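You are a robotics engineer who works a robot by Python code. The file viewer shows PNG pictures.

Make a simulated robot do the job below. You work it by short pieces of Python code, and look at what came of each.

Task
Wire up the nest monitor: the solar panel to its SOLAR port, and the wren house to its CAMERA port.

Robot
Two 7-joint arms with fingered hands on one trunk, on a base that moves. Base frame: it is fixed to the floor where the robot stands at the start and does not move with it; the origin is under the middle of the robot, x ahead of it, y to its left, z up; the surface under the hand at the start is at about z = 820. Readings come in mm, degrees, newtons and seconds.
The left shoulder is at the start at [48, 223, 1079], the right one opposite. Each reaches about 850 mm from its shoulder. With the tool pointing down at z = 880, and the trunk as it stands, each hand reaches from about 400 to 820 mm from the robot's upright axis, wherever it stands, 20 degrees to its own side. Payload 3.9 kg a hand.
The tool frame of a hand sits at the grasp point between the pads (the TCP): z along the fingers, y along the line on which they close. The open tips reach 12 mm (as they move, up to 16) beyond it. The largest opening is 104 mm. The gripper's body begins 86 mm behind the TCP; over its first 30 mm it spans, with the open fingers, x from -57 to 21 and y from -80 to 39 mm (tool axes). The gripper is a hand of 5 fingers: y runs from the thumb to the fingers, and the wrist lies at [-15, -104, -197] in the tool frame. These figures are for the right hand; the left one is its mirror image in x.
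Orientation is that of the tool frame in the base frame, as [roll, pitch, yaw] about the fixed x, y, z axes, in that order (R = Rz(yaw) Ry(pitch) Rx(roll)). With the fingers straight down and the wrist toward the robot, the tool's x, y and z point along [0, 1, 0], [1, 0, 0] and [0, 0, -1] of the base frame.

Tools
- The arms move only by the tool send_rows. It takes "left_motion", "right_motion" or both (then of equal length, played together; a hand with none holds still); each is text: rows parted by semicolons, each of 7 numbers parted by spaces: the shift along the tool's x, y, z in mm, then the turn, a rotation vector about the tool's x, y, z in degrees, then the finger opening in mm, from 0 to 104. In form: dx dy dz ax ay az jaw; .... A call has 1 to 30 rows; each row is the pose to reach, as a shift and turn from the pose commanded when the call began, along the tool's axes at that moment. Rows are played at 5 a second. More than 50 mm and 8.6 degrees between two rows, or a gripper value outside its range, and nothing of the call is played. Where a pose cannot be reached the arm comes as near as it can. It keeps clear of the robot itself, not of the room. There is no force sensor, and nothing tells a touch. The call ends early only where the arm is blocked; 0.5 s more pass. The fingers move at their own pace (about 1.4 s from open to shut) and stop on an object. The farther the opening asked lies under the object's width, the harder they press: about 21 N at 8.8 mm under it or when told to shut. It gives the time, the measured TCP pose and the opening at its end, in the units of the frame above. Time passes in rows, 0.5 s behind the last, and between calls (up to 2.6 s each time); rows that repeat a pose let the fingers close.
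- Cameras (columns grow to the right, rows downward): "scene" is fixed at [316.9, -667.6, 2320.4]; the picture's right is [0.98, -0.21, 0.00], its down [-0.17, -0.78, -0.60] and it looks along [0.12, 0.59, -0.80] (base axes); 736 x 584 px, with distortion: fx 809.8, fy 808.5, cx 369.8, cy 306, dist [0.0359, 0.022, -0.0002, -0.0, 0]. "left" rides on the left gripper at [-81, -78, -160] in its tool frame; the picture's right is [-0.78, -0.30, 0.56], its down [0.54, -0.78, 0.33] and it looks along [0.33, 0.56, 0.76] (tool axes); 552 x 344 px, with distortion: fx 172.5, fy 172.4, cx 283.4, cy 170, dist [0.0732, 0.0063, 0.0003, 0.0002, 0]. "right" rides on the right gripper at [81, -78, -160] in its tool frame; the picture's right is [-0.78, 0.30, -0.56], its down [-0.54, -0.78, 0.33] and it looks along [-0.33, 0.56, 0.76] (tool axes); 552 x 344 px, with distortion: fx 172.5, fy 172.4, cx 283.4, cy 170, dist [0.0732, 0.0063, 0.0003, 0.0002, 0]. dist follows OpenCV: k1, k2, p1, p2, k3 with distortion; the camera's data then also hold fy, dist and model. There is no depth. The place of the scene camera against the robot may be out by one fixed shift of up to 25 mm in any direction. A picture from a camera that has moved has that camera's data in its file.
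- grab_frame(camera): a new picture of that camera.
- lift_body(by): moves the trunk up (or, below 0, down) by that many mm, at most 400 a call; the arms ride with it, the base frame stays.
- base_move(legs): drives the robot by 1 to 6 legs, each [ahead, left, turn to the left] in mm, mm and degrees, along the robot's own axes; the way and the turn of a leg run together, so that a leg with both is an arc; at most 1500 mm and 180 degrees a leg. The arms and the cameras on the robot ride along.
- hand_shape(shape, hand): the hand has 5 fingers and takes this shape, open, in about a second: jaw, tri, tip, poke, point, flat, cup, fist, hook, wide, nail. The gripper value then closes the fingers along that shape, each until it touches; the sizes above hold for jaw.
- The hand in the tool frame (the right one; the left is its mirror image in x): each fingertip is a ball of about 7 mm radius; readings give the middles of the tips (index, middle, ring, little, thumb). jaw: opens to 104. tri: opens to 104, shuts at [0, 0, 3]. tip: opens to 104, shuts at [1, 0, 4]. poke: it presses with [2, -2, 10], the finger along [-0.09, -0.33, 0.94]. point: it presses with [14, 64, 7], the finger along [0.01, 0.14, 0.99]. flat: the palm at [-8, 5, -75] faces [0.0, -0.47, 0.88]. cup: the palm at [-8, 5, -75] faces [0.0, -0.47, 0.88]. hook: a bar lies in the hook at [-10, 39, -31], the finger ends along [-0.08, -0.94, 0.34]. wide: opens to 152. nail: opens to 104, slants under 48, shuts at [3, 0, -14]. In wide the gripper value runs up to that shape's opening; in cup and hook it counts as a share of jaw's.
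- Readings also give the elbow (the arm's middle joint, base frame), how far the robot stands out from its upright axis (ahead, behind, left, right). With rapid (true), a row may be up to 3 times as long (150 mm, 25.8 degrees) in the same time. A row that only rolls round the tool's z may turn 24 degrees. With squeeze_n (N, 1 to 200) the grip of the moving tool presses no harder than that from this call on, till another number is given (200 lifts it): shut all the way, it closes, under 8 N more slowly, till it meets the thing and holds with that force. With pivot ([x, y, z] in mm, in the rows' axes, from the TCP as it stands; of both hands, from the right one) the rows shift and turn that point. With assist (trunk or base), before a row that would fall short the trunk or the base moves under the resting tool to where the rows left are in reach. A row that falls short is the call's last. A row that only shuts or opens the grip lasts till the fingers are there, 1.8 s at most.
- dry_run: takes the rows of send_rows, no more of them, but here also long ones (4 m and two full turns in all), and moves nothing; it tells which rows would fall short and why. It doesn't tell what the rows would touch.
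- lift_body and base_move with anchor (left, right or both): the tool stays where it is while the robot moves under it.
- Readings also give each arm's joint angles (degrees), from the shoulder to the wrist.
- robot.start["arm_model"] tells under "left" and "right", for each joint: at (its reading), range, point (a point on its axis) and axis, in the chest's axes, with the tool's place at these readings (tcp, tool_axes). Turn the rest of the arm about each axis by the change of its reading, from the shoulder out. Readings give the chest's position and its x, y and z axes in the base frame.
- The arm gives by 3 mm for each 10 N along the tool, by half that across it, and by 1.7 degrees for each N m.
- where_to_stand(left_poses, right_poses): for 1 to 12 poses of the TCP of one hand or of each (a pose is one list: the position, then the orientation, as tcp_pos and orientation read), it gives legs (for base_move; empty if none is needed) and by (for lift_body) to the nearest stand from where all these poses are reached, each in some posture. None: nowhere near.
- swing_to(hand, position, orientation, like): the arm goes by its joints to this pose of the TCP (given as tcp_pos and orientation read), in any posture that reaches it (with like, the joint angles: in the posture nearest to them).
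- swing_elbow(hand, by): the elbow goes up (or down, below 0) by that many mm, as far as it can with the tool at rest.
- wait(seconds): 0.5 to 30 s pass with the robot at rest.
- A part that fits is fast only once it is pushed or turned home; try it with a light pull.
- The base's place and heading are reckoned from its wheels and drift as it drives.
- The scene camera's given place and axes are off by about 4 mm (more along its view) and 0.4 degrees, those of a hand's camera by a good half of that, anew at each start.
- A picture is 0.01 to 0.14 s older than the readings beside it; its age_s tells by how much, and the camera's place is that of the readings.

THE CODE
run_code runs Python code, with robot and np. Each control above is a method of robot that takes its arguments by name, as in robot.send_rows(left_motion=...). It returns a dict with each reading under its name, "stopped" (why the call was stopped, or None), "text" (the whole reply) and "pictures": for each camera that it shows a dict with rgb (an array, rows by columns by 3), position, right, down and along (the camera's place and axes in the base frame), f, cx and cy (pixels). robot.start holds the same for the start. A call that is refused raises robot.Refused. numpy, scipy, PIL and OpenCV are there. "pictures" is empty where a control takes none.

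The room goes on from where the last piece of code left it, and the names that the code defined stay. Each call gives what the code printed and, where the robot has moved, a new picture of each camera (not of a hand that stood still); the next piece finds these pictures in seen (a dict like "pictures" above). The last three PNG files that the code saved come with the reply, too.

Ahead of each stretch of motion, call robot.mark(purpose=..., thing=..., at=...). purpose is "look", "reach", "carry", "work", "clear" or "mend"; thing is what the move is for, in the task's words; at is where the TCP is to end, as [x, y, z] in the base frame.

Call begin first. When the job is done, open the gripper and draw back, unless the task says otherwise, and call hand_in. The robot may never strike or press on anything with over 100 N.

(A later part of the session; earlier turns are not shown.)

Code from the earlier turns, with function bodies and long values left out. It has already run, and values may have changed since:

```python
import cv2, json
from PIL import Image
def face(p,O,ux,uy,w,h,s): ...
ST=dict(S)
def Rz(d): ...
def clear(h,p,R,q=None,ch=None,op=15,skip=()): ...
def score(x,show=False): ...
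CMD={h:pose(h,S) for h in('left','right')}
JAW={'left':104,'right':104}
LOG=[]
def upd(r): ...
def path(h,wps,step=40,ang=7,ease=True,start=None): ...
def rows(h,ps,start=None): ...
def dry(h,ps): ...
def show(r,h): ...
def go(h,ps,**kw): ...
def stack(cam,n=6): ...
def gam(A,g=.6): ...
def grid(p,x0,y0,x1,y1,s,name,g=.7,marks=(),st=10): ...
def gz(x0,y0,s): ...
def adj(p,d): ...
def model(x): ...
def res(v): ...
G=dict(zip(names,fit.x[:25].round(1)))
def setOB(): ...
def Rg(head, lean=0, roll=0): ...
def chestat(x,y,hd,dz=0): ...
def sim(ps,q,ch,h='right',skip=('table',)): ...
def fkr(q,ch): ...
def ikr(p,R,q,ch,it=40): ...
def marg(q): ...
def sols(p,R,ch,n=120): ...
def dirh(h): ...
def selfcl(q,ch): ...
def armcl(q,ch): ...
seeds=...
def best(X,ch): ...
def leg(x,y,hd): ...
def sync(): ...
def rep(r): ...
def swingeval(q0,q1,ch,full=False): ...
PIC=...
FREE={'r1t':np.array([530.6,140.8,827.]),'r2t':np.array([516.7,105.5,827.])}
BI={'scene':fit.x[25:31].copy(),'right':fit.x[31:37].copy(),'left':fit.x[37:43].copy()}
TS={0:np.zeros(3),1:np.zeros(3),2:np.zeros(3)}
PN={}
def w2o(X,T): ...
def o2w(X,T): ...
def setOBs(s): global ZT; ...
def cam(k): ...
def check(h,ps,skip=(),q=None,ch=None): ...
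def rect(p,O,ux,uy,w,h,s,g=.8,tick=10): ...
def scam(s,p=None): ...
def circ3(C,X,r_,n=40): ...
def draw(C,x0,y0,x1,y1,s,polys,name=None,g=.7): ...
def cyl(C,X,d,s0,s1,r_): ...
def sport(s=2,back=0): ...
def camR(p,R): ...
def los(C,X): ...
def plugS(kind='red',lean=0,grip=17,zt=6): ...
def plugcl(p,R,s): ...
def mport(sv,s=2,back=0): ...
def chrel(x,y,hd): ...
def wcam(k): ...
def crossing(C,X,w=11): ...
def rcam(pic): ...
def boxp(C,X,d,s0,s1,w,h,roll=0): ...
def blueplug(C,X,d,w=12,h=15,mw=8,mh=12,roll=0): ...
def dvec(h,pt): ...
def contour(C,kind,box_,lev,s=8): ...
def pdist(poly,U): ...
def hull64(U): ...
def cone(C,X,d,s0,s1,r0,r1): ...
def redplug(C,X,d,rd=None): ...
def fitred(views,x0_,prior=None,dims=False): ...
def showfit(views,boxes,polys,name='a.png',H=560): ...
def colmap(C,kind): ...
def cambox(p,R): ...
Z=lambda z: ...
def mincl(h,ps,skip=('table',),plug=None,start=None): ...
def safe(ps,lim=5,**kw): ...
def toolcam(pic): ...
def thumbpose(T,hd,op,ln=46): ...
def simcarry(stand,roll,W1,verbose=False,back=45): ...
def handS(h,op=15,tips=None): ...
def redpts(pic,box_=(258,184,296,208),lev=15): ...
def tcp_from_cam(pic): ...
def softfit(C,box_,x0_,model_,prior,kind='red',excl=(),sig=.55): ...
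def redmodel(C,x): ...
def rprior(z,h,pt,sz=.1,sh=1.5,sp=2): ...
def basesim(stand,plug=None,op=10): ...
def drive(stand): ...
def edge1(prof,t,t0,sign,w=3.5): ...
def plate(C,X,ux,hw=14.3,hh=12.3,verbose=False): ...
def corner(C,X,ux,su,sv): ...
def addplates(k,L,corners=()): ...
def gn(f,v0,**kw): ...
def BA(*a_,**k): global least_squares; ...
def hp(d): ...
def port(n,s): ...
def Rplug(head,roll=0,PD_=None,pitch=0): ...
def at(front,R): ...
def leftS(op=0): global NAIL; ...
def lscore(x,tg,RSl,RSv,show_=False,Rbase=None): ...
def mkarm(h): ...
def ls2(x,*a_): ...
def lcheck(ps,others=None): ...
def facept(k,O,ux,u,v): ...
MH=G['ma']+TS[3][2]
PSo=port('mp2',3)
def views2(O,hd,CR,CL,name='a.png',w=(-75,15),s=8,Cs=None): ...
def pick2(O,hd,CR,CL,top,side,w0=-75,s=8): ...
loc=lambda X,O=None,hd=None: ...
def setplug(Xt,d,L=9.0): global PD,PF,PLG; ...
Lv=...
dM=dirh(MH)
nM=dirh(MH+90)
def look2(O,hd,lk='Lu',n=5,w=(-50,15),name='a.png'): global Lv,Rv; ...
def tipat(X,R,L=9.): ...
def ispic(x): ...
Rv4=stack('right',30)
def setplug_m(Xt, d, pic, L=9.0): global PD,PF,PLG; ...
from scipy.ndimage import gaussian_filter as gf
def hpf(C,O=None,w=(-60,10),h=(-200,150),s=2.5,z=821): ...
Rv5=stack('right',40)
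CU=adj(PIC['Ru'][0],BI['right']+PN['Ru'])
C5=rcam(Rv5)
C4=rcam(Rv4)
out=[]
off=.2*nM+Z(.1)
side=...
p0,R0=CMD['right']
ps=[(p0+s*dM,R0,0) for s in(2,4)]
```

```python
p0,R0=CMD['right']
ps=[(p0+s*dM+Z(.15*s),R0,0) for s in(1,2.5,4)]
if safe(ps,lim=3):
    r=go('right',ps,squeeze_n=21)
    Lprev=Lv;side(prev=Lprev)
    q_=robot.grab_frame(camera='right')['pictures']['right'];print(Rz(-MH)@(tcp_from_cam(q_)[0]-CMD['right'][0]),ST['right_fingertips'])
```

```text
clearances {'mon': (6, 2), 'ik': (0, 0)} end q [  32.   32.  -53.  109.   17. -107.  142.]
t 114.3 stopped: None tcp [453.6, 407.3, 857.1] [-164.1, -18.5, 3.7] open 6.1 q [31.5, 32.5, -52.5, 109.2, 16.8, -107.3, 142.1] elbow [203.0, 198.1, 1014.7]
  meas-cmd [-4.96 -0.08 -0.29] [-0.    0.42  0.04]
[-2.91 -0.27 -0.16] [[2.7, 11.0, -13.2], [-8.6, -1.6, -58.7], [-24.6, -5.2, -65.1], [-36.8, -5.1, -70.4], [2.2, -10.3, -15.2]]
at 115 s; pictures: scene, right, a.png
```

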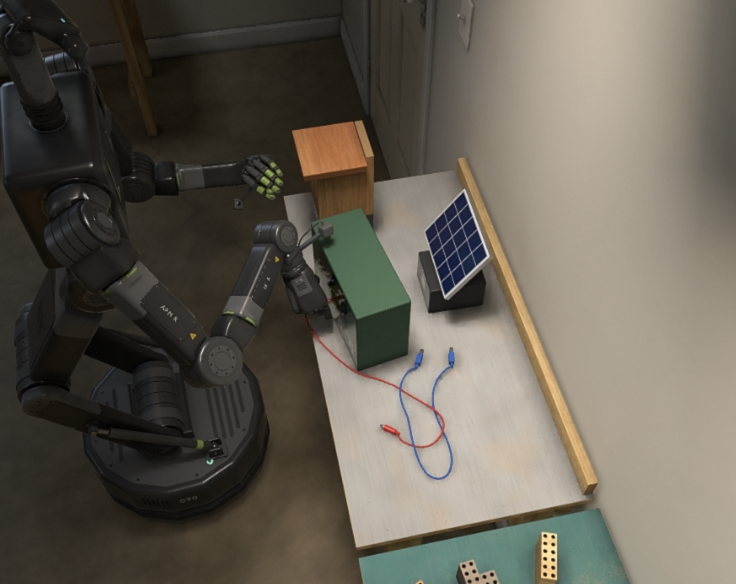

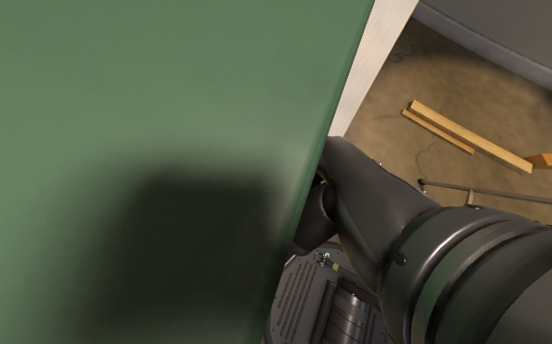

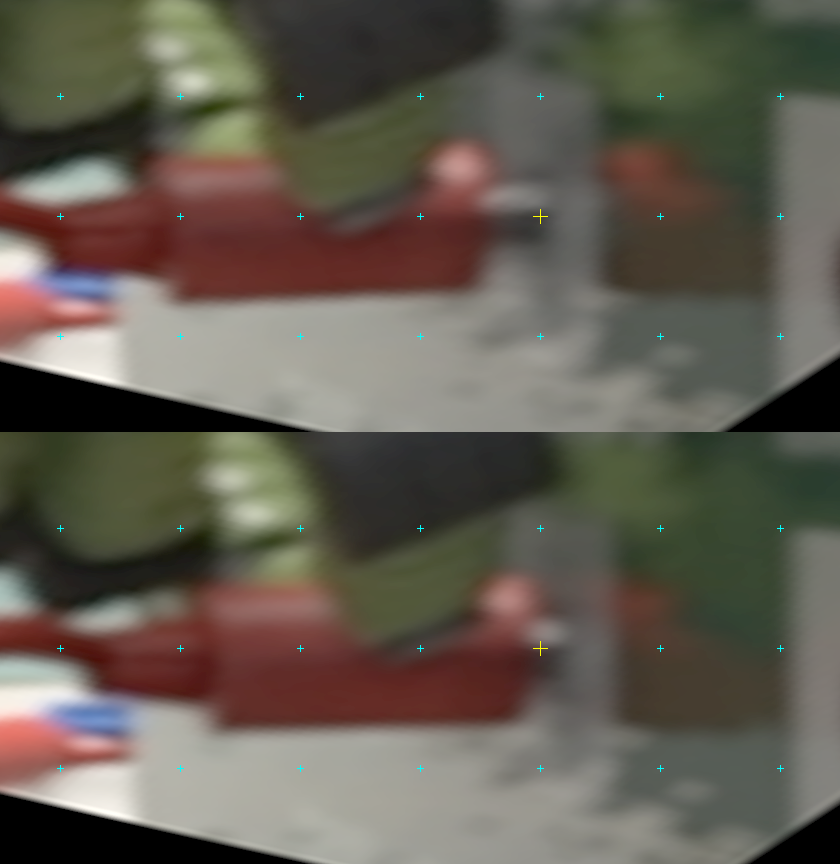

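```python
p0,R0=CMD['right']
ps=[(p0+s*dM+Z(.08*s),R0,0) for s in(2,4,5.5)]
print(dry('right',ps)[:80])
r=go('right',ps)
Lprev=Lv;side(prev=Lprev)
q_=robot.grab_frame(camera='right')['pictures']['right'];print(Rz(-MH)@(tcp_from_cam(q_)[0]-CMD['right'][0]),ST['right_fingertips'],Lv['position'],Lprev['position'])
```

```text
every row is in reach
right fingertips at the last pose, as now bent (base frame
t 116.2 stopped: None tcp [459.7, 407.5, 856.1] [-164.1, -18.5, 3.7] open 5.3 q [32.1, 32.1, -52.4, 108.1, 16.9, -106.9, 141.5] elbow [207.0, 201.7, 1016.3]
  meas-cmd [-4.29 -0.77 -1.73] [-0.    0.42  0.04]
[-5.08 -0.76 -0.15] [[3.5, 10.1, -13.1], [-8.6, -1.6, -58.7], [-24.6, -5.2, -65.1], [-36.8, -5.1, -70.4], [0.7, -10.1, -15.2]] [305.3 729.  884.9] [306.4 730.2 884.6]
at 116 s; pictures: scene, a.png
```

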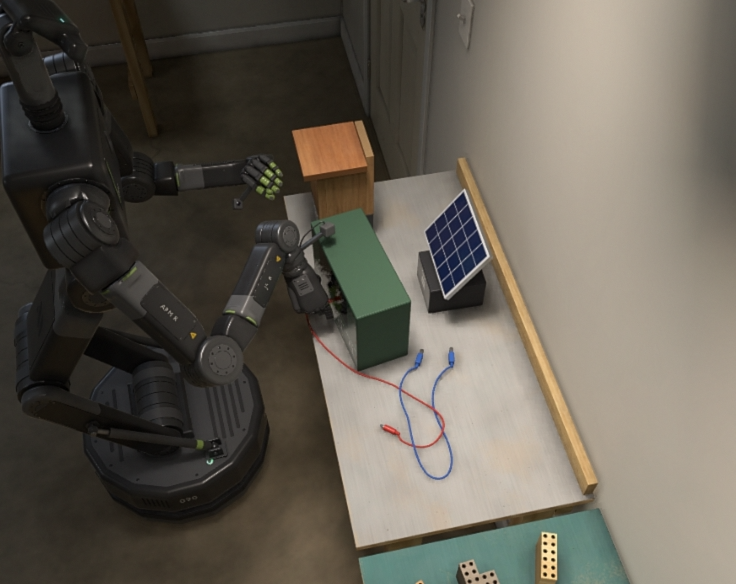

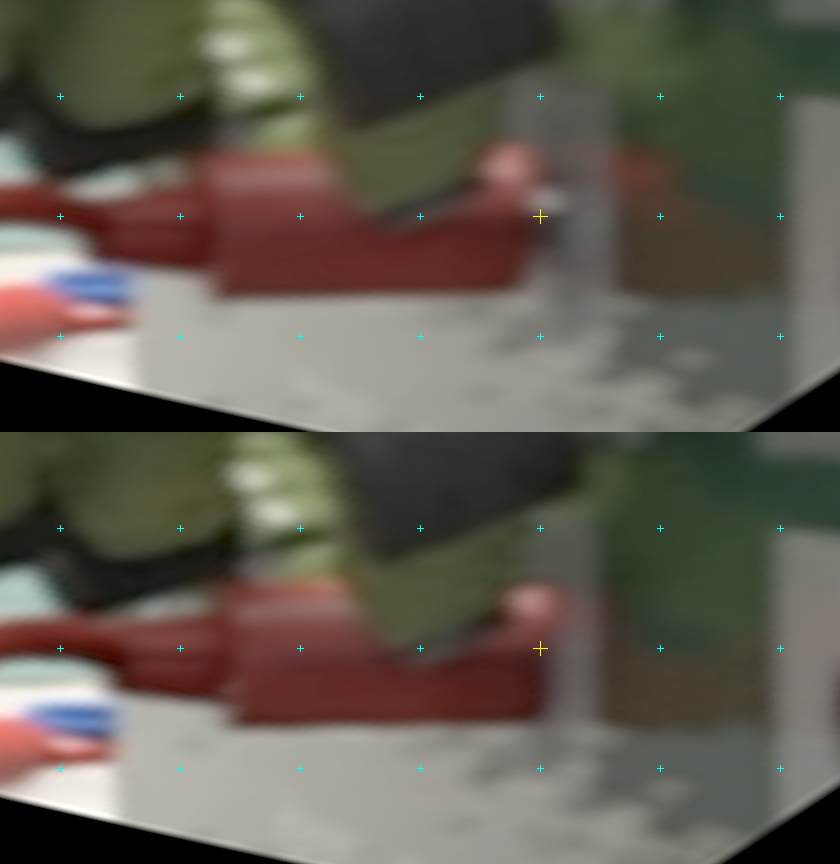

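```python
p0,R0=CMD['right'];PHOME=(p0.copy(),R0.copy())
robot.mark(purpose='work',thing='red plug in the SOLAR port, light pull check',at=[float(v) for v in p0-8.5*dM])
ps=[(p0-s*dM-Z(.08*s),R0,0) for s in(4,7,8.5)]
r=go('right',ps)
Lprev=Lv;side(prev=Lprev)
q_=robot.grab_frame(camera='right')['pictures']['right'];print(Rz(-MH)@(tcp_from_cam(q_)[0]-CMD['right'][0]),ST['right_fingertips'],Lv['position'],Lprev['position'])
```

```text
t 117.2 stopped: None tcp [456.8, 406.6, 857.3] [-164.0, -18.8, 3.7] open 5.3 q [31.3, 32.5, -52.3, 109.4, 16.5, -107.1, 142.0] elbow [204.0, 198.2, 1015.7]
  meas-cmd [ 1.2  -0.29  0.15] [0.11 0.12 0.07]
[0.96 0.47 0.49] [[3.2, 9.0, -13.5], [-8.6, -1.6, -58.7], [-25.0, -4.1, -65.2], [-36.8, -5.1, -70.4], [3.7, -10.4, -13.7]] [306.4 730.5 885.6] [305.3 729.  884.9]
at 117 s; pictures: scene, right, a.png
```

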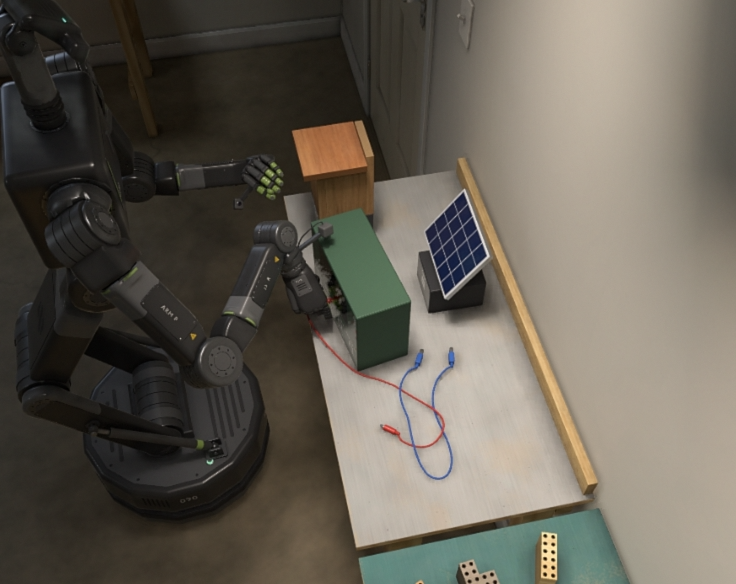

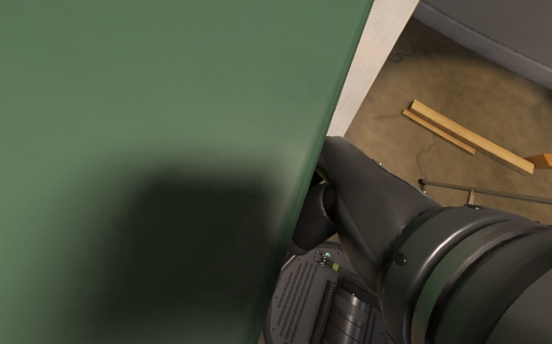

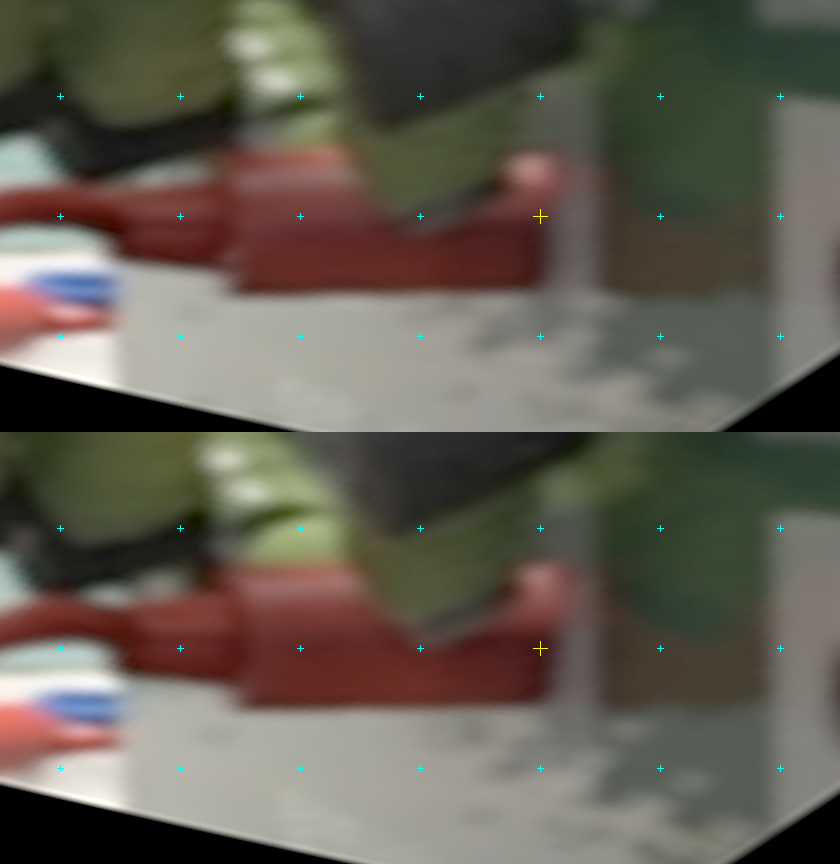

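```python
S=stack('scene',16);CS=scam(3,S)
O=np.array([600,150,823.]);
im=rect(CS,O,[0,-1,0],[1,0,0],(-200,200),(-200,160),2.8,g=.9,tick=50);Image.fromarray(im).save('a.png')
Image.fromarray(cv2.resize(gam(PIC['Rt'][0]['rgb'],.9),None,fx=2,fy=2,interpolation=cv2.INTER_CUBIC)).save('b.png')
pts=[(308,318),(318,336),(330,350),(358,371),(390,383),(420,400),(440,412),(444,425),(438,440),(425,446),(410,444),(398,434)]
```

```text
at 117 s; pictures: a.png, b.png
```

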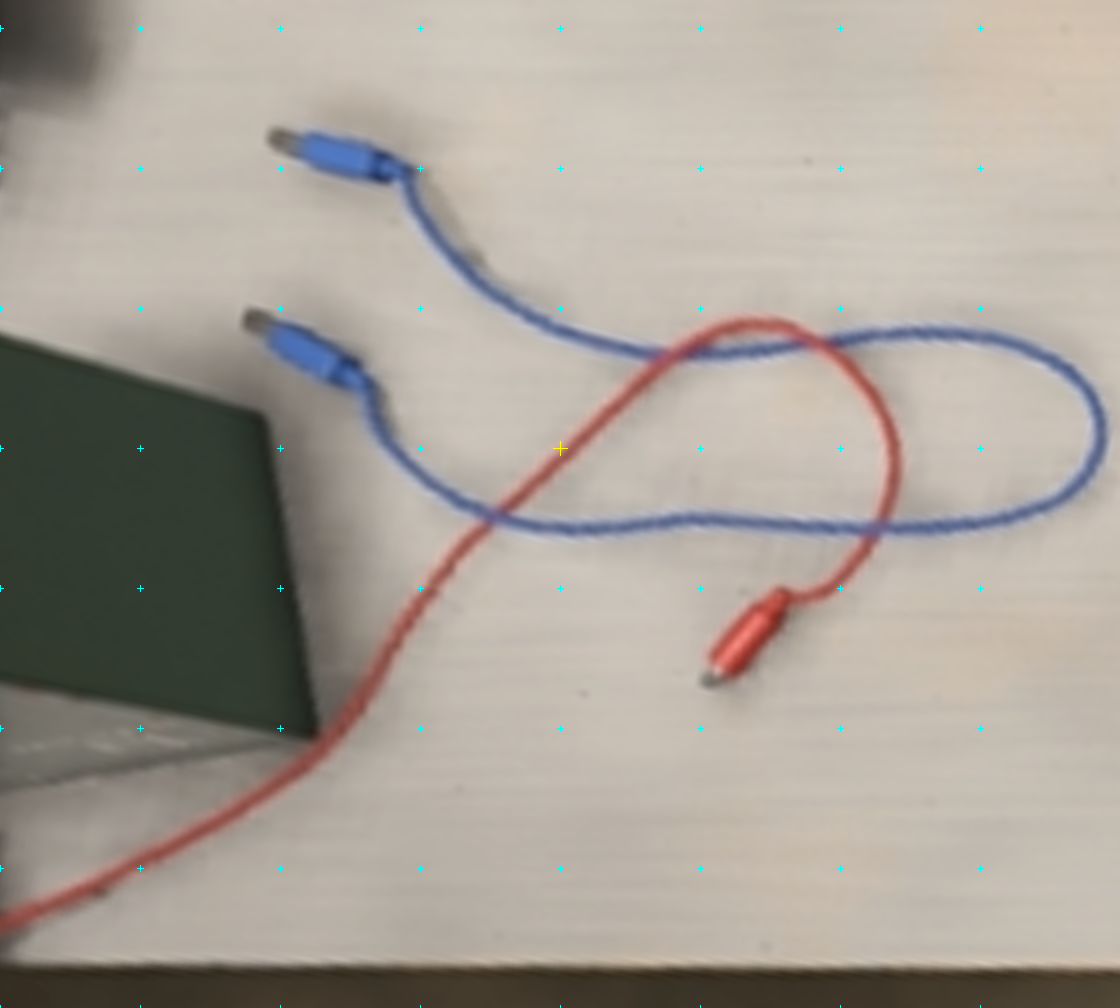

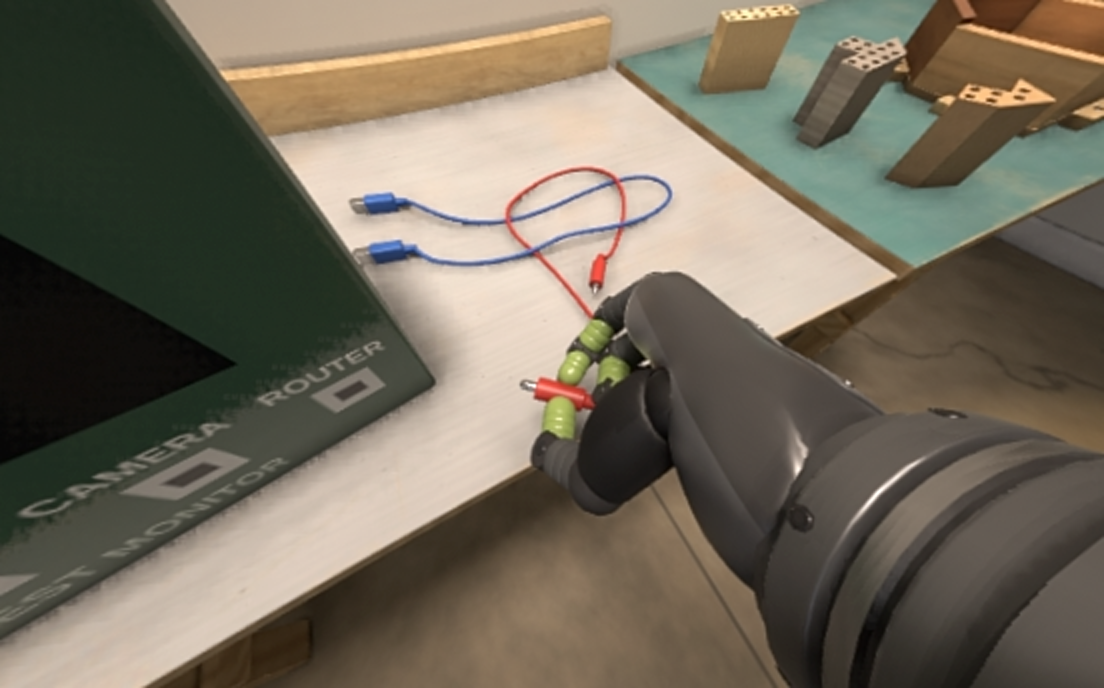

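```python
setOBs(3)
PCo=port('mp1',3);print(PCo, 'wp' in FREE,'sp' in FREE)
PWo=w2o(np.array([484.2,686,863.5]),TS[3]);WH=G['wa']+TS[3][2];SH=G['sa']+TS[3][2];PSP=sport(3,1.2);print(PWo,WH,PSP,SH)
def bluepose(P,hd,lean,roll,back=12):
    R=Rg(hd,lean,roll);return P-back*dirh(hd)-R@np.array([1,0,4.]),R
def chz(x,y,hd,dz=0):
    c=chrel(x,y,hd);return c[0]+Z(dz),c[1]
import itertools,time
t0=time.time()
for nm,X in (('cam',bluepose(PCo,MH,40,-85)),('wren',bluepose(PWo,WH,45,-85))):
    print(nm,X[0],cambox(*X))
    for st in [(12,570,4),(115,478,15),(0,400,0),(0,300,10),(-60,450,0),(0,480,15),(-60,570,4),(0,650,0)]:
        print(st,[ (dz,round(b[0]),None if b[1] is None else b[1].round().astype(int).tolist()) for dz in(0,-120) for b in [best(X,chz(*st,dz))]])
print(time.time()-t0)
```

```text
[479.34 340.66 863.49] False False
[483.65 671.35 863.5 ] 0.360655681564351 [686.98 414.8  863.24] -1.0973573247358648
cam [464.6  335.78 863.71] {}
(12, 570, 4) [(0, 47, [-4, 40, -3, 97, 80, -58, 117]), (-120, 32, [-2, 47, 4, 112, 81, -67, 134])]
(115, 478, 15) [(0, 20, [16, 80, -77, 124, -37, -16, -97]), (-120, 2, [46, 96, -93, 142, 8, -16, -131])]
(0, 400, 0) [(0, 37, [7, 18, -19, 100, 50, -61, 135]), (-120, 21, [16, 22, -18, 115, 51, -76, 151])]
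(0, 300, 10) [(0, 40, [55, 43, -98, 104, 14, -27, -130]), (-120, 25, [69, 48, -96, 119, 33, -38, -138])]
(-60, 450, 0) [(0, 44, [17, 21, -17, 86, 60, -61, 126]), (-120, 30, [23, 25, -15, 101, 59, -74, 142])]
(0, 480, 15) [(0, 36, [-14, 36, 1, 108, 67, -51, 132]), (-120, 20, [-12, 44, 9, 124, 68, -63, 150])]
(-60, 570, 4) [(0, 53, [11, 36, -7, 82, 78, -62, 114]), (-120, 46, [54, 71, -73, 97, 113, -34, 126])]
(0, 650, 0) [(0, 50, [5, 42, -4, 82, 88, -65, 105]), (-120, 43, [7, 50, 2, 97, 90, -72, 121])]
wren [468.13 669.14 863.68] {'mon': 28.5}
(12, 570, 4) [(0, 40, [61, 21, -107, 98, 4, -46, -105]), (-120, 31, [75, 24, -104, 113, 20, -56, -109])]
(115, 478, 15) [(0, 8, [58, 11, -113, 104, -1, -71, -89]), (-120, -30, [74, 10, -108, 120, 15, -81, -90])]
(0, 400, 0) [(0, 8, [66, -15, -116, 64, 18, -40, -101]), (-120, 11, [82, -12, -110, 80, 32, -49, -104])]
(0, 300, 10) [(0, -99, None), (-120, 3, [82, -20, -111, 62, 39, -48, -105])]
(-60, 450, 0) [(0, 14, [68, -9, -115, 61, 22, -31, -107]), (-120, 19, [83, -4, -110, 78, 36, -41, -112])]
(0, 480, 15) [(0, 38, [64, 15, -109, 92, 6, -52, -95]), (-120, 37, [78, 18, -105, 107, 21, -61, -100])]
(-60, 570, 4) [(0, 41, [65, 18, -106, 85, 12, -35, -111]), (-120, 44, [78, 23, -103, 100, 28, -44, -117])]
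(0, 650, 0) [(0, 43, [59, 31, -103, 101, 6, -37, -115]), (-120, 28, [73, 35, -100, 116, 24, -47, -121])]
2.0337517261505127
at 117 s; pictures: none, as the robot has not moved
```

```python
def allsol(X,ch,n=3):
    out=[]
    for s in seeds:
        q,e=ikr(*X,s,ch,25)
        if e<.5 and q[5]<0:
            m=min(marg(q),q[3]-20,(selfcl(q,ch))*.6,armcl(q,ch)*.8);out.append((round(m),q.round().astype(int).tolist()))
    out.sort(reverse=True);r=[]
    for fam in(1,-1):
        c=[o for o in out if o[1][6]*fam>0]
        if c: r.append(c[0])
    return r
def pickpose(c,hd,lean,roll,tips=(1,0,4.)):
    R=Rg(hd,lean,roll);return np.array(c)-R@np.array(tips),R
NAIL=False
PA=pickpose([635,241,828.5],60,40,-10);PB=pickpose([704,229,828.5],76,40,0);PR=pickpose([533,83,828],136,0,0,(2.7,0,-14.5))
Rs_=Rg(SH,0,-5);PS_=(PSP-17*dirh(SH)-Rs_@np.array([2.7,0,-7]),Rs_)
for nm,X in (('A',PA),('B',PB),('red2',PR),('solar',PS_)):
    print(nm,X[0],cambox(*X),clear('right',*X,op=22,skip=('table',)))
    for st in [(12,570,4),(115,478,15),(100,570,4),(100,650,4),(100,400,0)]:
        print('  ',st,allsol(X,chz(*st,0)),allsol(X,chz(*st,-100)))
NAIL=True
```

```text
A [633.7  237.9  830.88] {'mon': 7.1} {'mon': (2, 9)}
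   (12, 570, 4) [(40, [67, 51, -104, 60, 105, -10, 49])] [(49, [52, 58, -60, 74, 72, -36, 63])]
   (115, 478, 15) [(42, [12, 70, -47, 102, 17, -29, 124])] [(29, [83, 84, -115, 115, 25, -32, 134])]
   (100, 570, 4) [(49, [33, 63, -60, 84, 57, -21, 78])] [(48, [72, 74, -97, 96, 60, -23, 92])]
   (100, 650, 4) [(40, [33, 66, -60, 72, 98, -18, 37])] [(44, [41, 76, -60, 85, 89, -27, 53])]
   (100, 400, 0) [(53, [35, 42, -59, 91, 25, -42, 102])] [(41, [79, 51, -106, 103, 32, -40, 131])]
B [703.19 225.76 830.92] {'mon': 39.0} {'mon': (39, 49)}
   (12, 570, 4) [] [(18, [58, 41, -50, 38, 102, -41, 2]), (18, [69, 44, -84, 38, 133, -33, -5])]
   (115, 478, 15) [(62, [25, 65, -53, 82, 58, -11, 66])] [(48, [36, 76, -58, 96, 58, -18, 75])]
   (100, 570, 4) [(36, [28, 40, -19, 56, 84, -40, 2]), (36, [38, 50, -50, 56, 109, -27, -1])] [(52, [45, 60, -55, 72, 98, -30, 22])]
   (100, 650, 4) [(16, [47, 50, -63, 36, 141, -36, -28])] [(37, [33, 49, -14, 57, 86, -53, 3]), (37, [45, 60, -50, 57, 114, -39, -1])]
   (100, 400, 0) [(49, [44, 36, -61, 69, 55, -23, 57])] [(61, [51, 43, -62, 83, 53, -34, 67])]
red2 [534.94  81.12 813.5 ] {} {}
   (12, 570, 4) [(15, [59, 56, -88, 35, 143, -53, -89])] [(34, [63, 66, -75, 54, 123, -58, -71])]
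   (115, 478, 15) [(21, [-45, 83, 4, 92, 129, -23, -69])] [(34, [48, 102, -83, 103, 130, -27, -61])]
   (100, 570, 4) [(45, [11, 61, -15, 65, 101, -59, -72])] [(52, [7, 72, -9, 77, 104, -63, -61])]
   (100, 650, 4) [(19, [46, 67, -75, 39, 144, -59, -98])] [(36, [19, 68, -10, 56, 103, -75, -75])]
   (100, 400, 0) [(54, [56, 65, -89, 90, 98, -27, -36])] [(43, [64, 73, -84, 101, 94, -38, -26])]
solar [667.29 415.79 856.27] {'panel': 10.3} {'mon': (17, 33), 'sbase': (2, 5), 'panel': (14, 49)}
   (12, 570, 4) [] []
   (115, 478, 15) [(17, [87, 13, -125, 61, 91, -86, 155])] [(17, [102, 15, -130, 70, 101, -89, 155])]
   (100, 570, 4) [(24, [82, 11, -117, 52, 80, -87, 141])] [(22, [97, 13, -123, 62, 91, -90, 142])]
   (100, 650, 4) [(25, [83, 21, -118, 59, 77, -84, 139])] [(21, [99, 23, -126, 69, 88, -87, 139])]
   (100, 400, 0) [] []
at 117 s; pictures: none, as the robot has not moved
```

```python
NAIL=False
s=handS('right',20);print(np.c_[np.arange(len(s)),s].round(0)[:60])
for lean in(35,40,45,50):
    p,R=pickpose([632,235,829],60,lean,-8);X=p+s[:,:3]@R.T;h_=X[:,2]-s[:,3]-820.9;o=np.argsort(h_)[:5]
    print(lean,[(int(i),round(h_[i],1)) for i in o],cambox(p,R),clear('right',p,R,op=20,skip=('table',)))
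NAIL=True
print([ (r.get('right_shape'),r.get('right_opening'),r.get('right_fingertips')) for r in LOG if r.get('right_shape')=='tip'][:12])
```

```text
[[   0.    0.   17.    3.    7.]
 [   1.    3.   22.  -10.    8.]
 [   2.    5.   27.  -22.    8.]
 [   3.    7.   32.  -35.    9.]
 [   4.    7.   32.  -35.    9.]
 [   5.    9.   28.  -49.   10.]
 [   6.   11.   24.  -64.   10.]
 [   7.   13.   20.  -78.   11.]
 [   8.    0.  -17.    3.    8.]
 [   9.    0.  -22.   -5.    8.]
 [  10.    0.  -29.  -29.   10.]
 [  11.    0.  -35.  -45.   11.]
 [  12.    0.  -35.  -45.   11.]
 [  13.   -1.  -42.  -65.   14.]
 [  14.   -2.  -48.  -85.   17.]
 [  15.   -3.  -55. -105.   20.]
 [  16.   -9.   -6.  -46.    7.]
 [  17.   -9.    8.  -42.    8.]
 [  18.   -9.   22.  -38.    9.]
 [  19.   -9.   22.  -38.    9.]
 [  20.   -9.   22.  -60.   10.]
 [  21.   -9.   22.  -82.   11.]
 [  22.  -25.   -6.  -54.    7.]
 [  23.  -26.    8.  -50.    8.]
 [  24.  -26.   22.  -46.    9.]
 [  25.  -26.   22.  -46.    9.]
 [  26.  -27.   22.  -64.   10.]
 [  27.  -28.   22.  -82.   11.]
 [  28.  -35.   -6.  -56.    7.]
 [  29.  -38.    8.  -52.    8.]
 [  30.  -41.   22.  -48.    9.]
 [  31.  -41.   22.  -48.    9.]
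 [  32.  -44.   22.  -65.   10.]
 [  33.  -47.   22.  -82.   11.]
 [  34.    5.   15.  -85.   17.]
 [  35.    2.   -5. -100.   19.]
 [  36.   -1.  -25. -115.   20.]
 [  37.   -4.  -45. -130.   22.]
 [  38.  -17.   15.  -85.   17.]
 [  39.  -16.   -5. -100.   19.]
 [  40.  -16.  -25. -115.   20.]
 [  41.  -16.  -45. -130.   22.]
 [  42.  -41.   15.  -85.   17.]
 [  43.  -36.   -5. -100.   19.]
 [  44.  -32.  -25. -115.   20.]
 [  45.  -28.  -45. -130.   22.]
 [  46.  -15.  -50. -132.   32.]
 [  47.  -15.  -65. -148.   37.]
 [  48.  -15.  -80. -165.   42.]
 [  49.   79.  -85. -169.   17.]
 [  50.   81.  -83. -167.    8.]
 [  51.   61.  -82. -166.    9.]
 [  52.   40.  -81. -166.    9.]
 [  53.   20.  -80. -165.   10.]]
35 [(0, np.float64(-0.7)), (8, np.float64(3.2)), (9, np.float64(9.4)), (1, np.float64(9.4)), (30, np.float64(14.4))] {'mon': -2.4} {'mon': (1, 49)}
40 [(0, np.float64(-0.8)), (8, np.float64(3.1)), (30, np.float64(8.8)), (31, np.float64(8.8)), (1, np.float64(8.8))] {'mon': 7.4} {'mon': (8, 8)}
45 [(0, np.float64(-0.9)), (8, np.float64(3.0)), (30, np.float64(3.0)), (31, np.float64(3.0)), (1, np.float64(8.1))] {'mon': 18.6} {'mon': (8, 8)}
50 [(30, np.float64(-2.7)), (31, np.float64(-2.7)), (0, np.float64(-1.0)), (8, np.float64(2.8)), (32, np.float64(4.8))] {'mon': 29.4} {'mon': (8, 8)}
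[]
at 117 s; pictures: none, as the robot has not moved
```

```python
p0,R0=CMD['right']
RA=Rg(60,41,-8)
ps=[(p0+1.*dM,R0,20),(p0+1.*dM,R0,24)]
st=(p0+1.*dM,R0);J0=JAW['right'];JAW['right']=24
ps+=path('right',[(p0-40*R0[:,2],R0,24),([420,345,945],Rg(18,27,-12),24),([445,215,945],Rg(42,37,-10),24),([612,168,905],RA,24)],step=42,ang=7.5,start=st);JAW['right']=J0
print(len(ps));ok=safe(ps[2:],lim=8,start=st)
check('right',ps[2::2],skip=('table',))
```

```text
14
clearances {'mon': (9, 0), 'ik': (0, 0)} end q [ 36.  59. -41.  69.  81. -35.  43.]
[449.62 401.66 878.05] 24 [  32.   34.  -51.  113.   18. -110.  142.] 0.0 156 {'mon': (14, 8)}
[422.03 357.82 940.92] 24 [  29.   46.  -47.  130.   21. -111.  140.] 0.0 143 {}
[426.62 278.87 945.  ] 24 [ 16.  71. -38. 132.  26. -77. 135.] 0.0 177 {}
[449.57 209.65 944.71] 24 [  8.  90. -37. 120.  29. -38. 130.] 0.0 260 {}
[522.73 177.41 928.26] 24 [ 19.  77. -38.  98.  57. -30.  86.] 0.0 318 {}
[596.02 168.28 909.14] 24 [ 34.  62. -42.  75.  78. -33.  50.] 0.0 305 {}
at 117 s; pictures: scene
```

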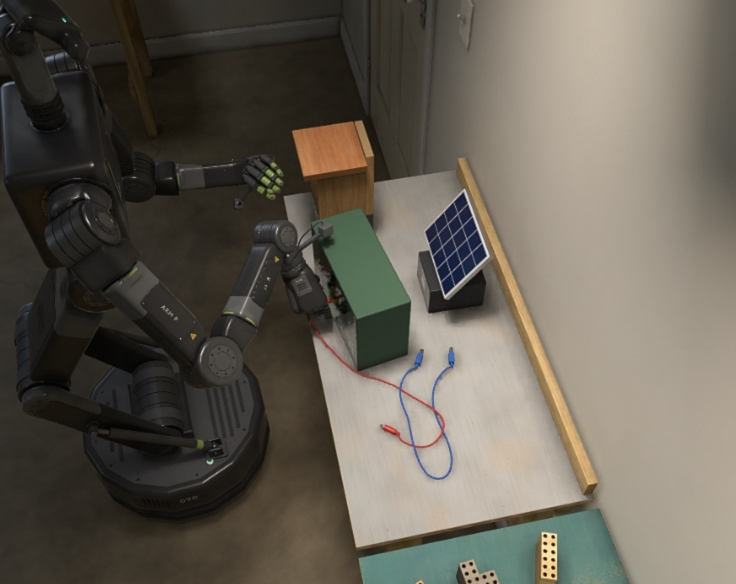

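```python
ps1=[(p0+1.*dM,R0,20),(p0+1.*dM,R0,24),(p0-14*R0[:,2],R0,24),(p0-42*R0[:,2],R0,24)]
robot.mark(purpose='clear',thing='red plug in the SOLAR port',at=[float(v) for v in ps1[-1][0]])
r=go('right',ps1)
Lprev=Lv;side(prev=Lprev)
```

```text
t 119.5 stopped: None tcp [443.4, 395.6, 894.2] [-164.0, -18.9, 3.6] open 23.3 q [32.6, 35.5, -50.1, 116.5, 20.1, -112.7, 142.2] elbow [206.5, 184.2, 1023.9]
  meas-cmd [ 0.13  1.01 -1.16] [ 0.12  0.02 -0.03]
at 120 s; pictures: scene, right, a.png
```

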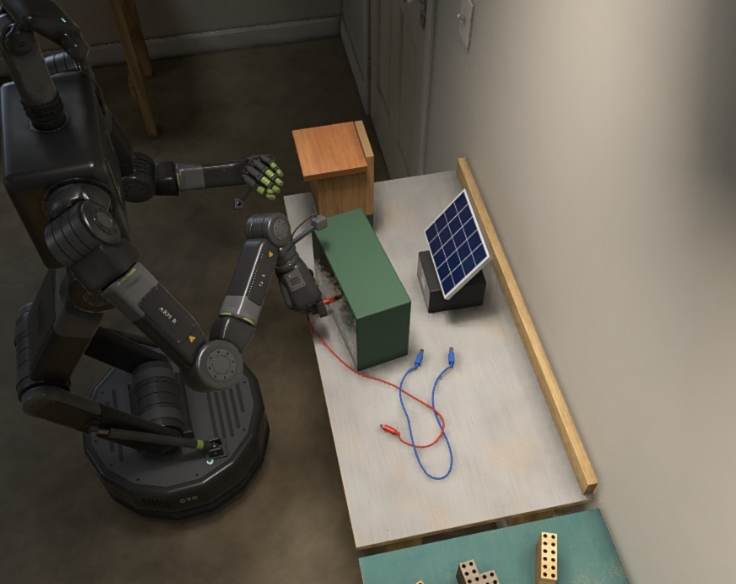

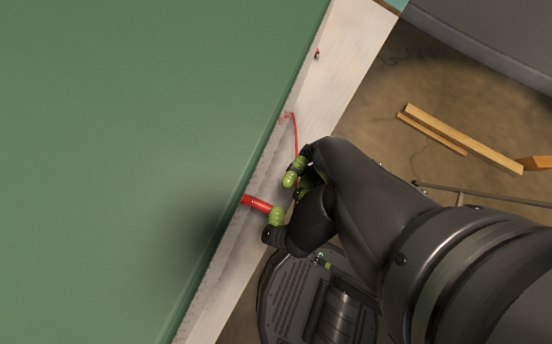

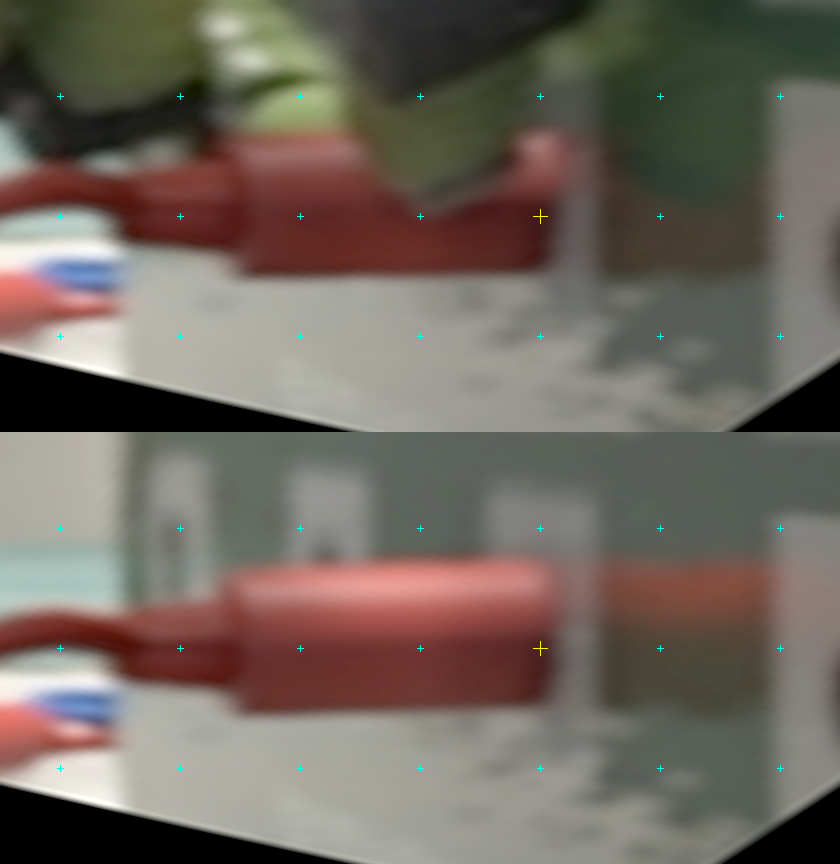

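```python
ps=path('right',[([420,340,945],Rg(18,27,-12),30),([445,215,945],Rg(42,37,-10),50),([612,168,905],RA,90)],step=42,ang=7.5)
if safe(ps,lim=8):
    robot.mark(purpose='reach',thing='blue camera plug',at=[631,232,831])
    r=go('right',ps)
    r=upd(robot.hand_shape(shape='tip',hand='right'));NAIL=False;JAW['right']=r['right_opening'];show(r,'right');print(r['right_fingertips'])
    Ra1=stack('right',8);C=rcam(Ra1);print(tcp_from_cam(Ra1)[0]-CMD['right'][0])
    Image.fromarray(rect(C,np.array([635,241,828.]),dirh(60),dirh(150),(-60,40),(-40,45),9,g=.8)).save('a.png')
    Image.fromarray(cv2.resize(gam(Ra1['rgb'],.9),None,fx=2,fy=2,interpolation=cv2.INTER_CUBIC)).save('b.png')
```

```text
clearances {'mon': (25, 0), 'ik': (0, 0)} end q [ 36.  59. -42.  69.  81. -35.  43.]
t 122.9 stopped: None tcp [614.4, 168.2, 904.3] [-169.5, -40.4, 53.2] open 88.2 q [36.7, 58.8, -41.7, 68.7, 81.3, -34.8, 42.8] elbow [174.2, 86.6, 1114.0]
  meas-cmd [ 2.4  0.2 -0.7] [-0.12  0.04  0.07]
t 123.8 stopped: None tcp [614.4, 169.4, 904.4] [-169.6, -40.3, 53.3] open 98.2 q [36.7, 58.8, -41.7, 68.9, 81.3, -34.9, 43.0] elbow [171.2, 84.5, 1115.8]
  meas-cmd [ 2.4  1.4 -0.6] [-0.24  0.04  0.1 ]
[[0.6, 58.8, 2.8], [-9.8, -3.1, -47.4], [-25.2, -7.1, -55.4], [-36.8, -8.5, -61.7], [-0.5, -58.8, 2.2]]
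[ 0.88  0.06 -1.13]
at 124 s; pictures: scene, right, a.png, b.png
```

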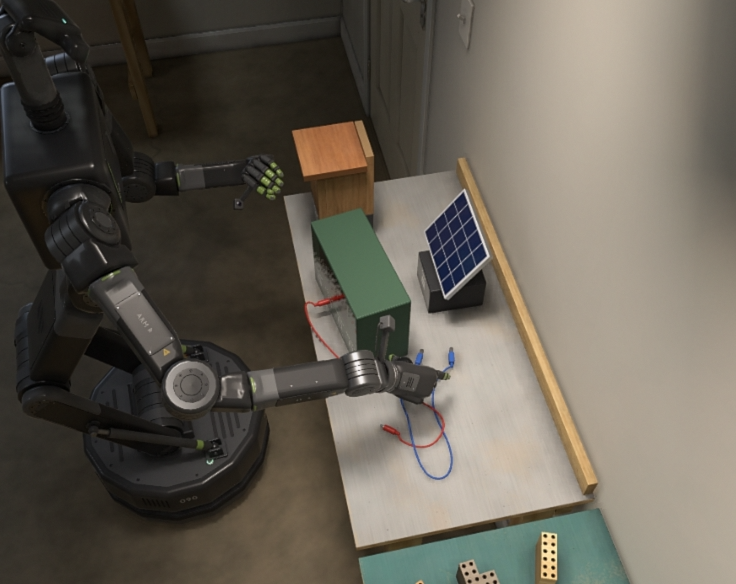

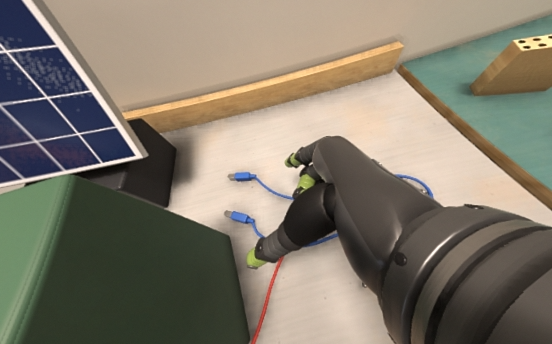

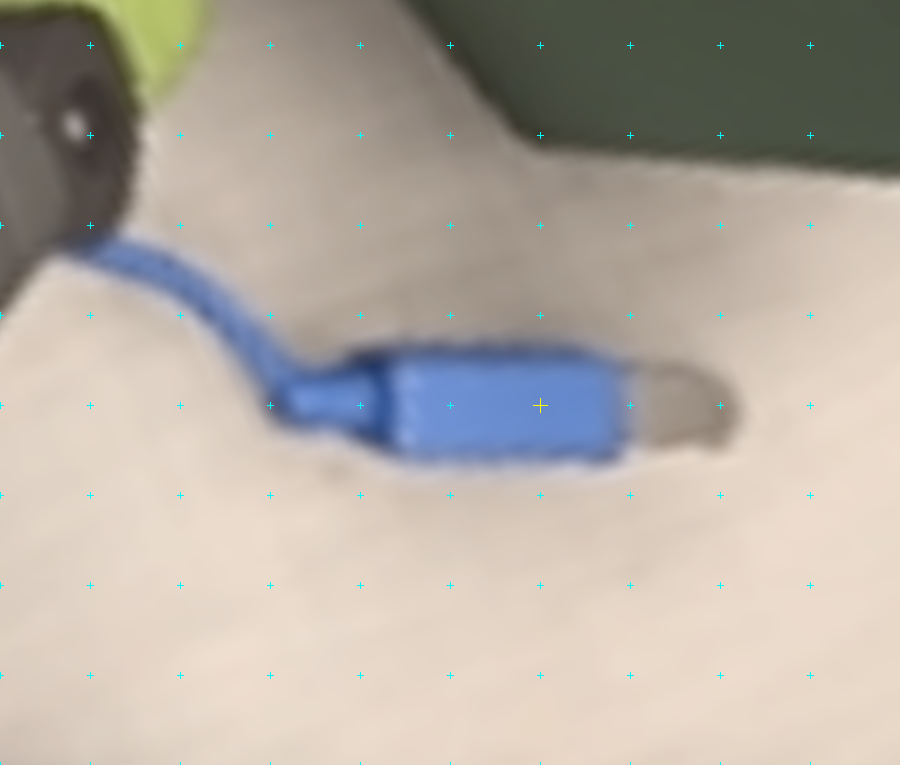

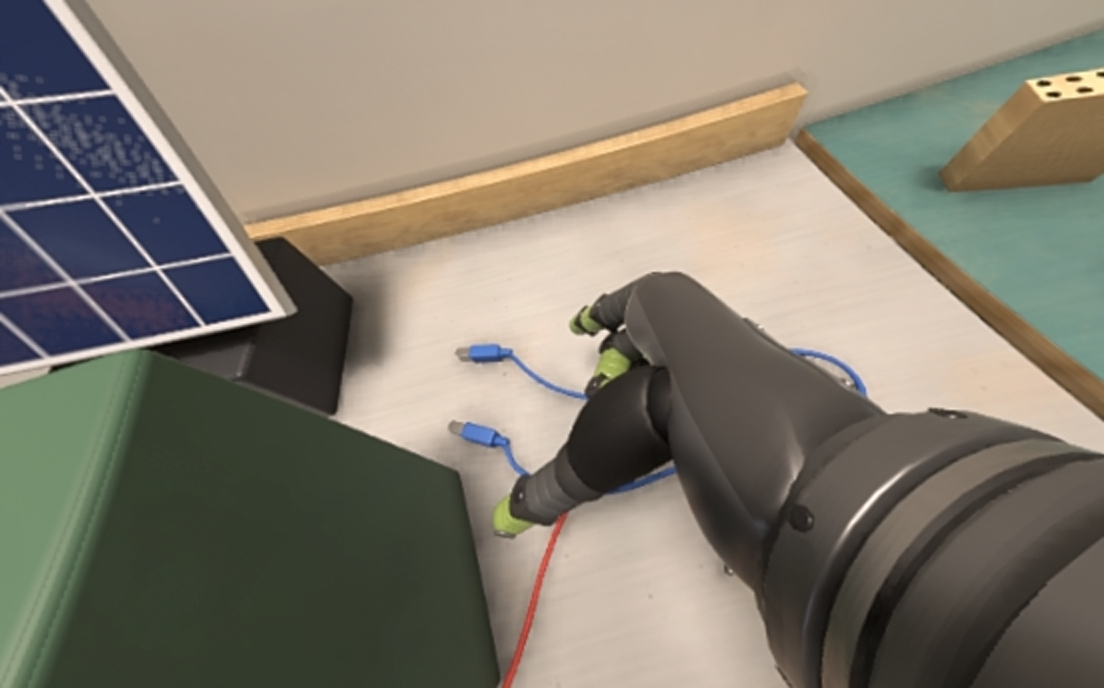

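```python
cA=np.array([635,241,0.])-9.6*dirh(60)+.7*dirh(150);cA[2]=830.2
off=np.array([.6,.2,-.6])   # mean of reading minus command here
pG,RG_=pickpose(cA,59.5,41,-7,(.5,0,3.3))
pG=pG-np.array([off[0],off[1],0])*.5
pre=pG-14*dirh(60)-3*dirh(150)+Z(28)
ps=path('right',[(pre,RG_,23),(pG,RG_,22)],step=17,ang=7)
for i,(p,R,j) in enumerate(ps): ps[i]=(p,R,max(22,98-17*(i+1)))
print(len(ps))
if safe(ps,lim=5):
    robot.mark(purpose='reach',thing='blue camera plug',at=[float(v) for v in pG])
    r=go('right',ps);print(r['right_fingertips'])
    Ra2=stack('right',8);C=rcam(Ra2);print(tcp_from_cam(Ra2)[0]-CMD['right'][0])
    Image.fromarray(rect(C,np.array([cA[0],cA[1],830.]),dirh(60),dirh(150),(-50,40),(-35,35),10,g=.8)).save('a.png')
```

```text
8
clearances {'mon': (8, 7), 'ik': (0, 0)} end q [ 36.  48. -46.  64.  68. -27.  51.]
t 125.8 stopped: None tcp [629.0, 230.3, 834.5] [-171.2, -40.7, 53.8] open 20.7 q [35.4, 48.2, -44.8, 63.6, 68.5, -27.3, 50.3] elbow [196.1, 123.2, 1076.0]
  meas-cmd [ 0.77 -0.31  2.15] [-0.14 -0.31  0.06]
[[0.7, 17.0, 3.8], [-8.1, -3.5, -47.0], [-25.2, -7.1, -55.4], [-36.8, -8.5, -61.7], [-0.1, -19.8, 3.1]]
[ 0.24 -0.42 -0.5 ]
at 126 s; pictures: scene, right, a.png
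```

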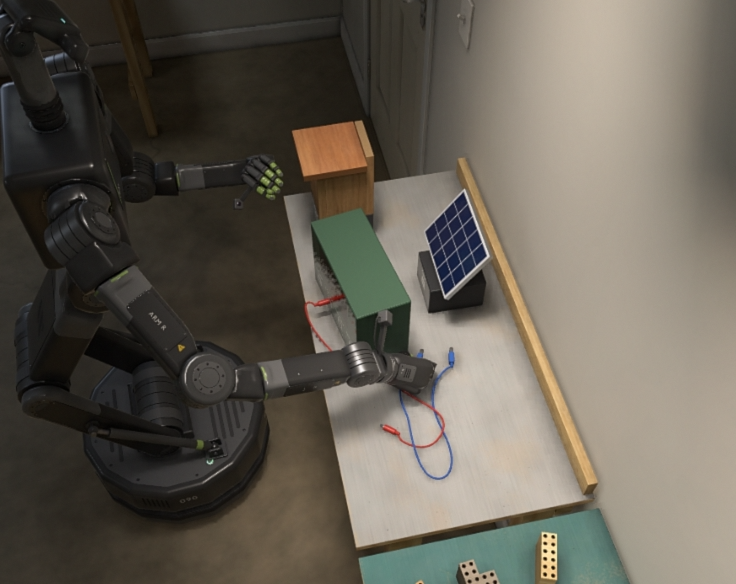

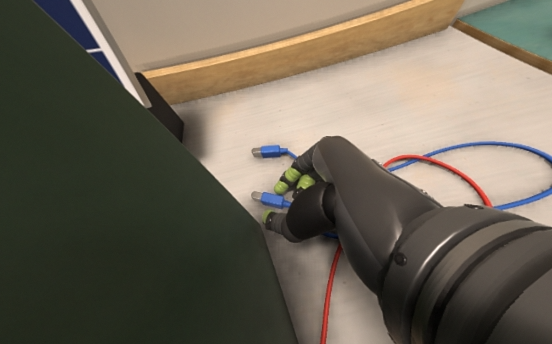

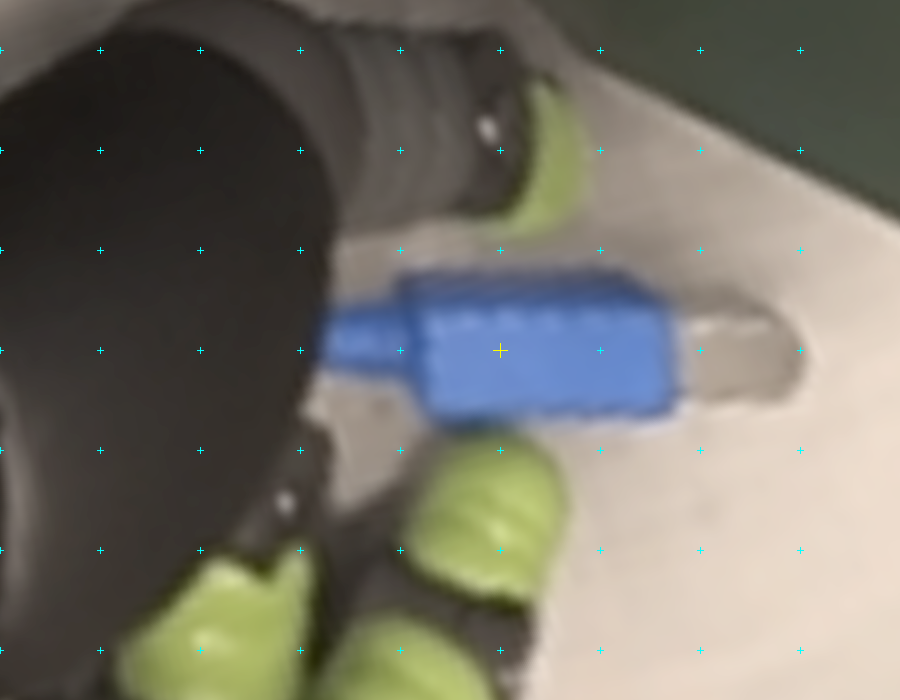

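```python
p0,R0=CMD['right']
up=p0+Z(30)-10*dirh(60)-6*dirh(150)
ps=[(p0,R0,0),(p0,R0,0),(p0+Z(5),R0,0),(p0+Z(15)-3*dirh(60)-2*dirh(150),R0,0),(up,R0,0)]
if safe(ps,lim=5):
    r=go('right',ps,squeeze_n=21);print(r['right_fingertips'])
    Ra3=stack('right',10);C=rcam(Ra3);print(tcp_from_cam(Ra3)[0]-CMD['right'][0])
    pc,Rc_=tcp_from_cam(Ra3)
    Image.fromarray(rect(C,pc+Rc_@[.5,0,3.3],Rc_@np.array([np.cos(np.radians(41)),0,np.sin(np.radians(41))]),-Rc_[:,1],(-50,40),(-35,35),10,g=.8)).save('a.png')
```

```text
clearances {'mon': (8, 0), 'ik': (0, 0)} end q [ 36.  51. -44.  67.  69. -31.  52.]
t 128.2 stopped: None tcp [628.7, 219.9, 861.0] [-170.8, -40.5, 53.6] open 7.6 q [36.3, 51.2, -43.7, 67.0, 69.2, -30.6, 51.5] elbow [190.7, 113.8, 1083.8]
  meas-cmd [ 0.27  0.95 -1.35] [-0.12  0.05  0.12]
[[1.3, 10.1, 3.7], [-7.8, -2.0, -59.2], [-24.9, -5.2, -64.9], [-37.2, -6.4, -70.2], [-0.3, -11.4, 3.2]]
[ 1.11  0.24 -1.87]
at 128 s; pictures: scene, right, a.png
```

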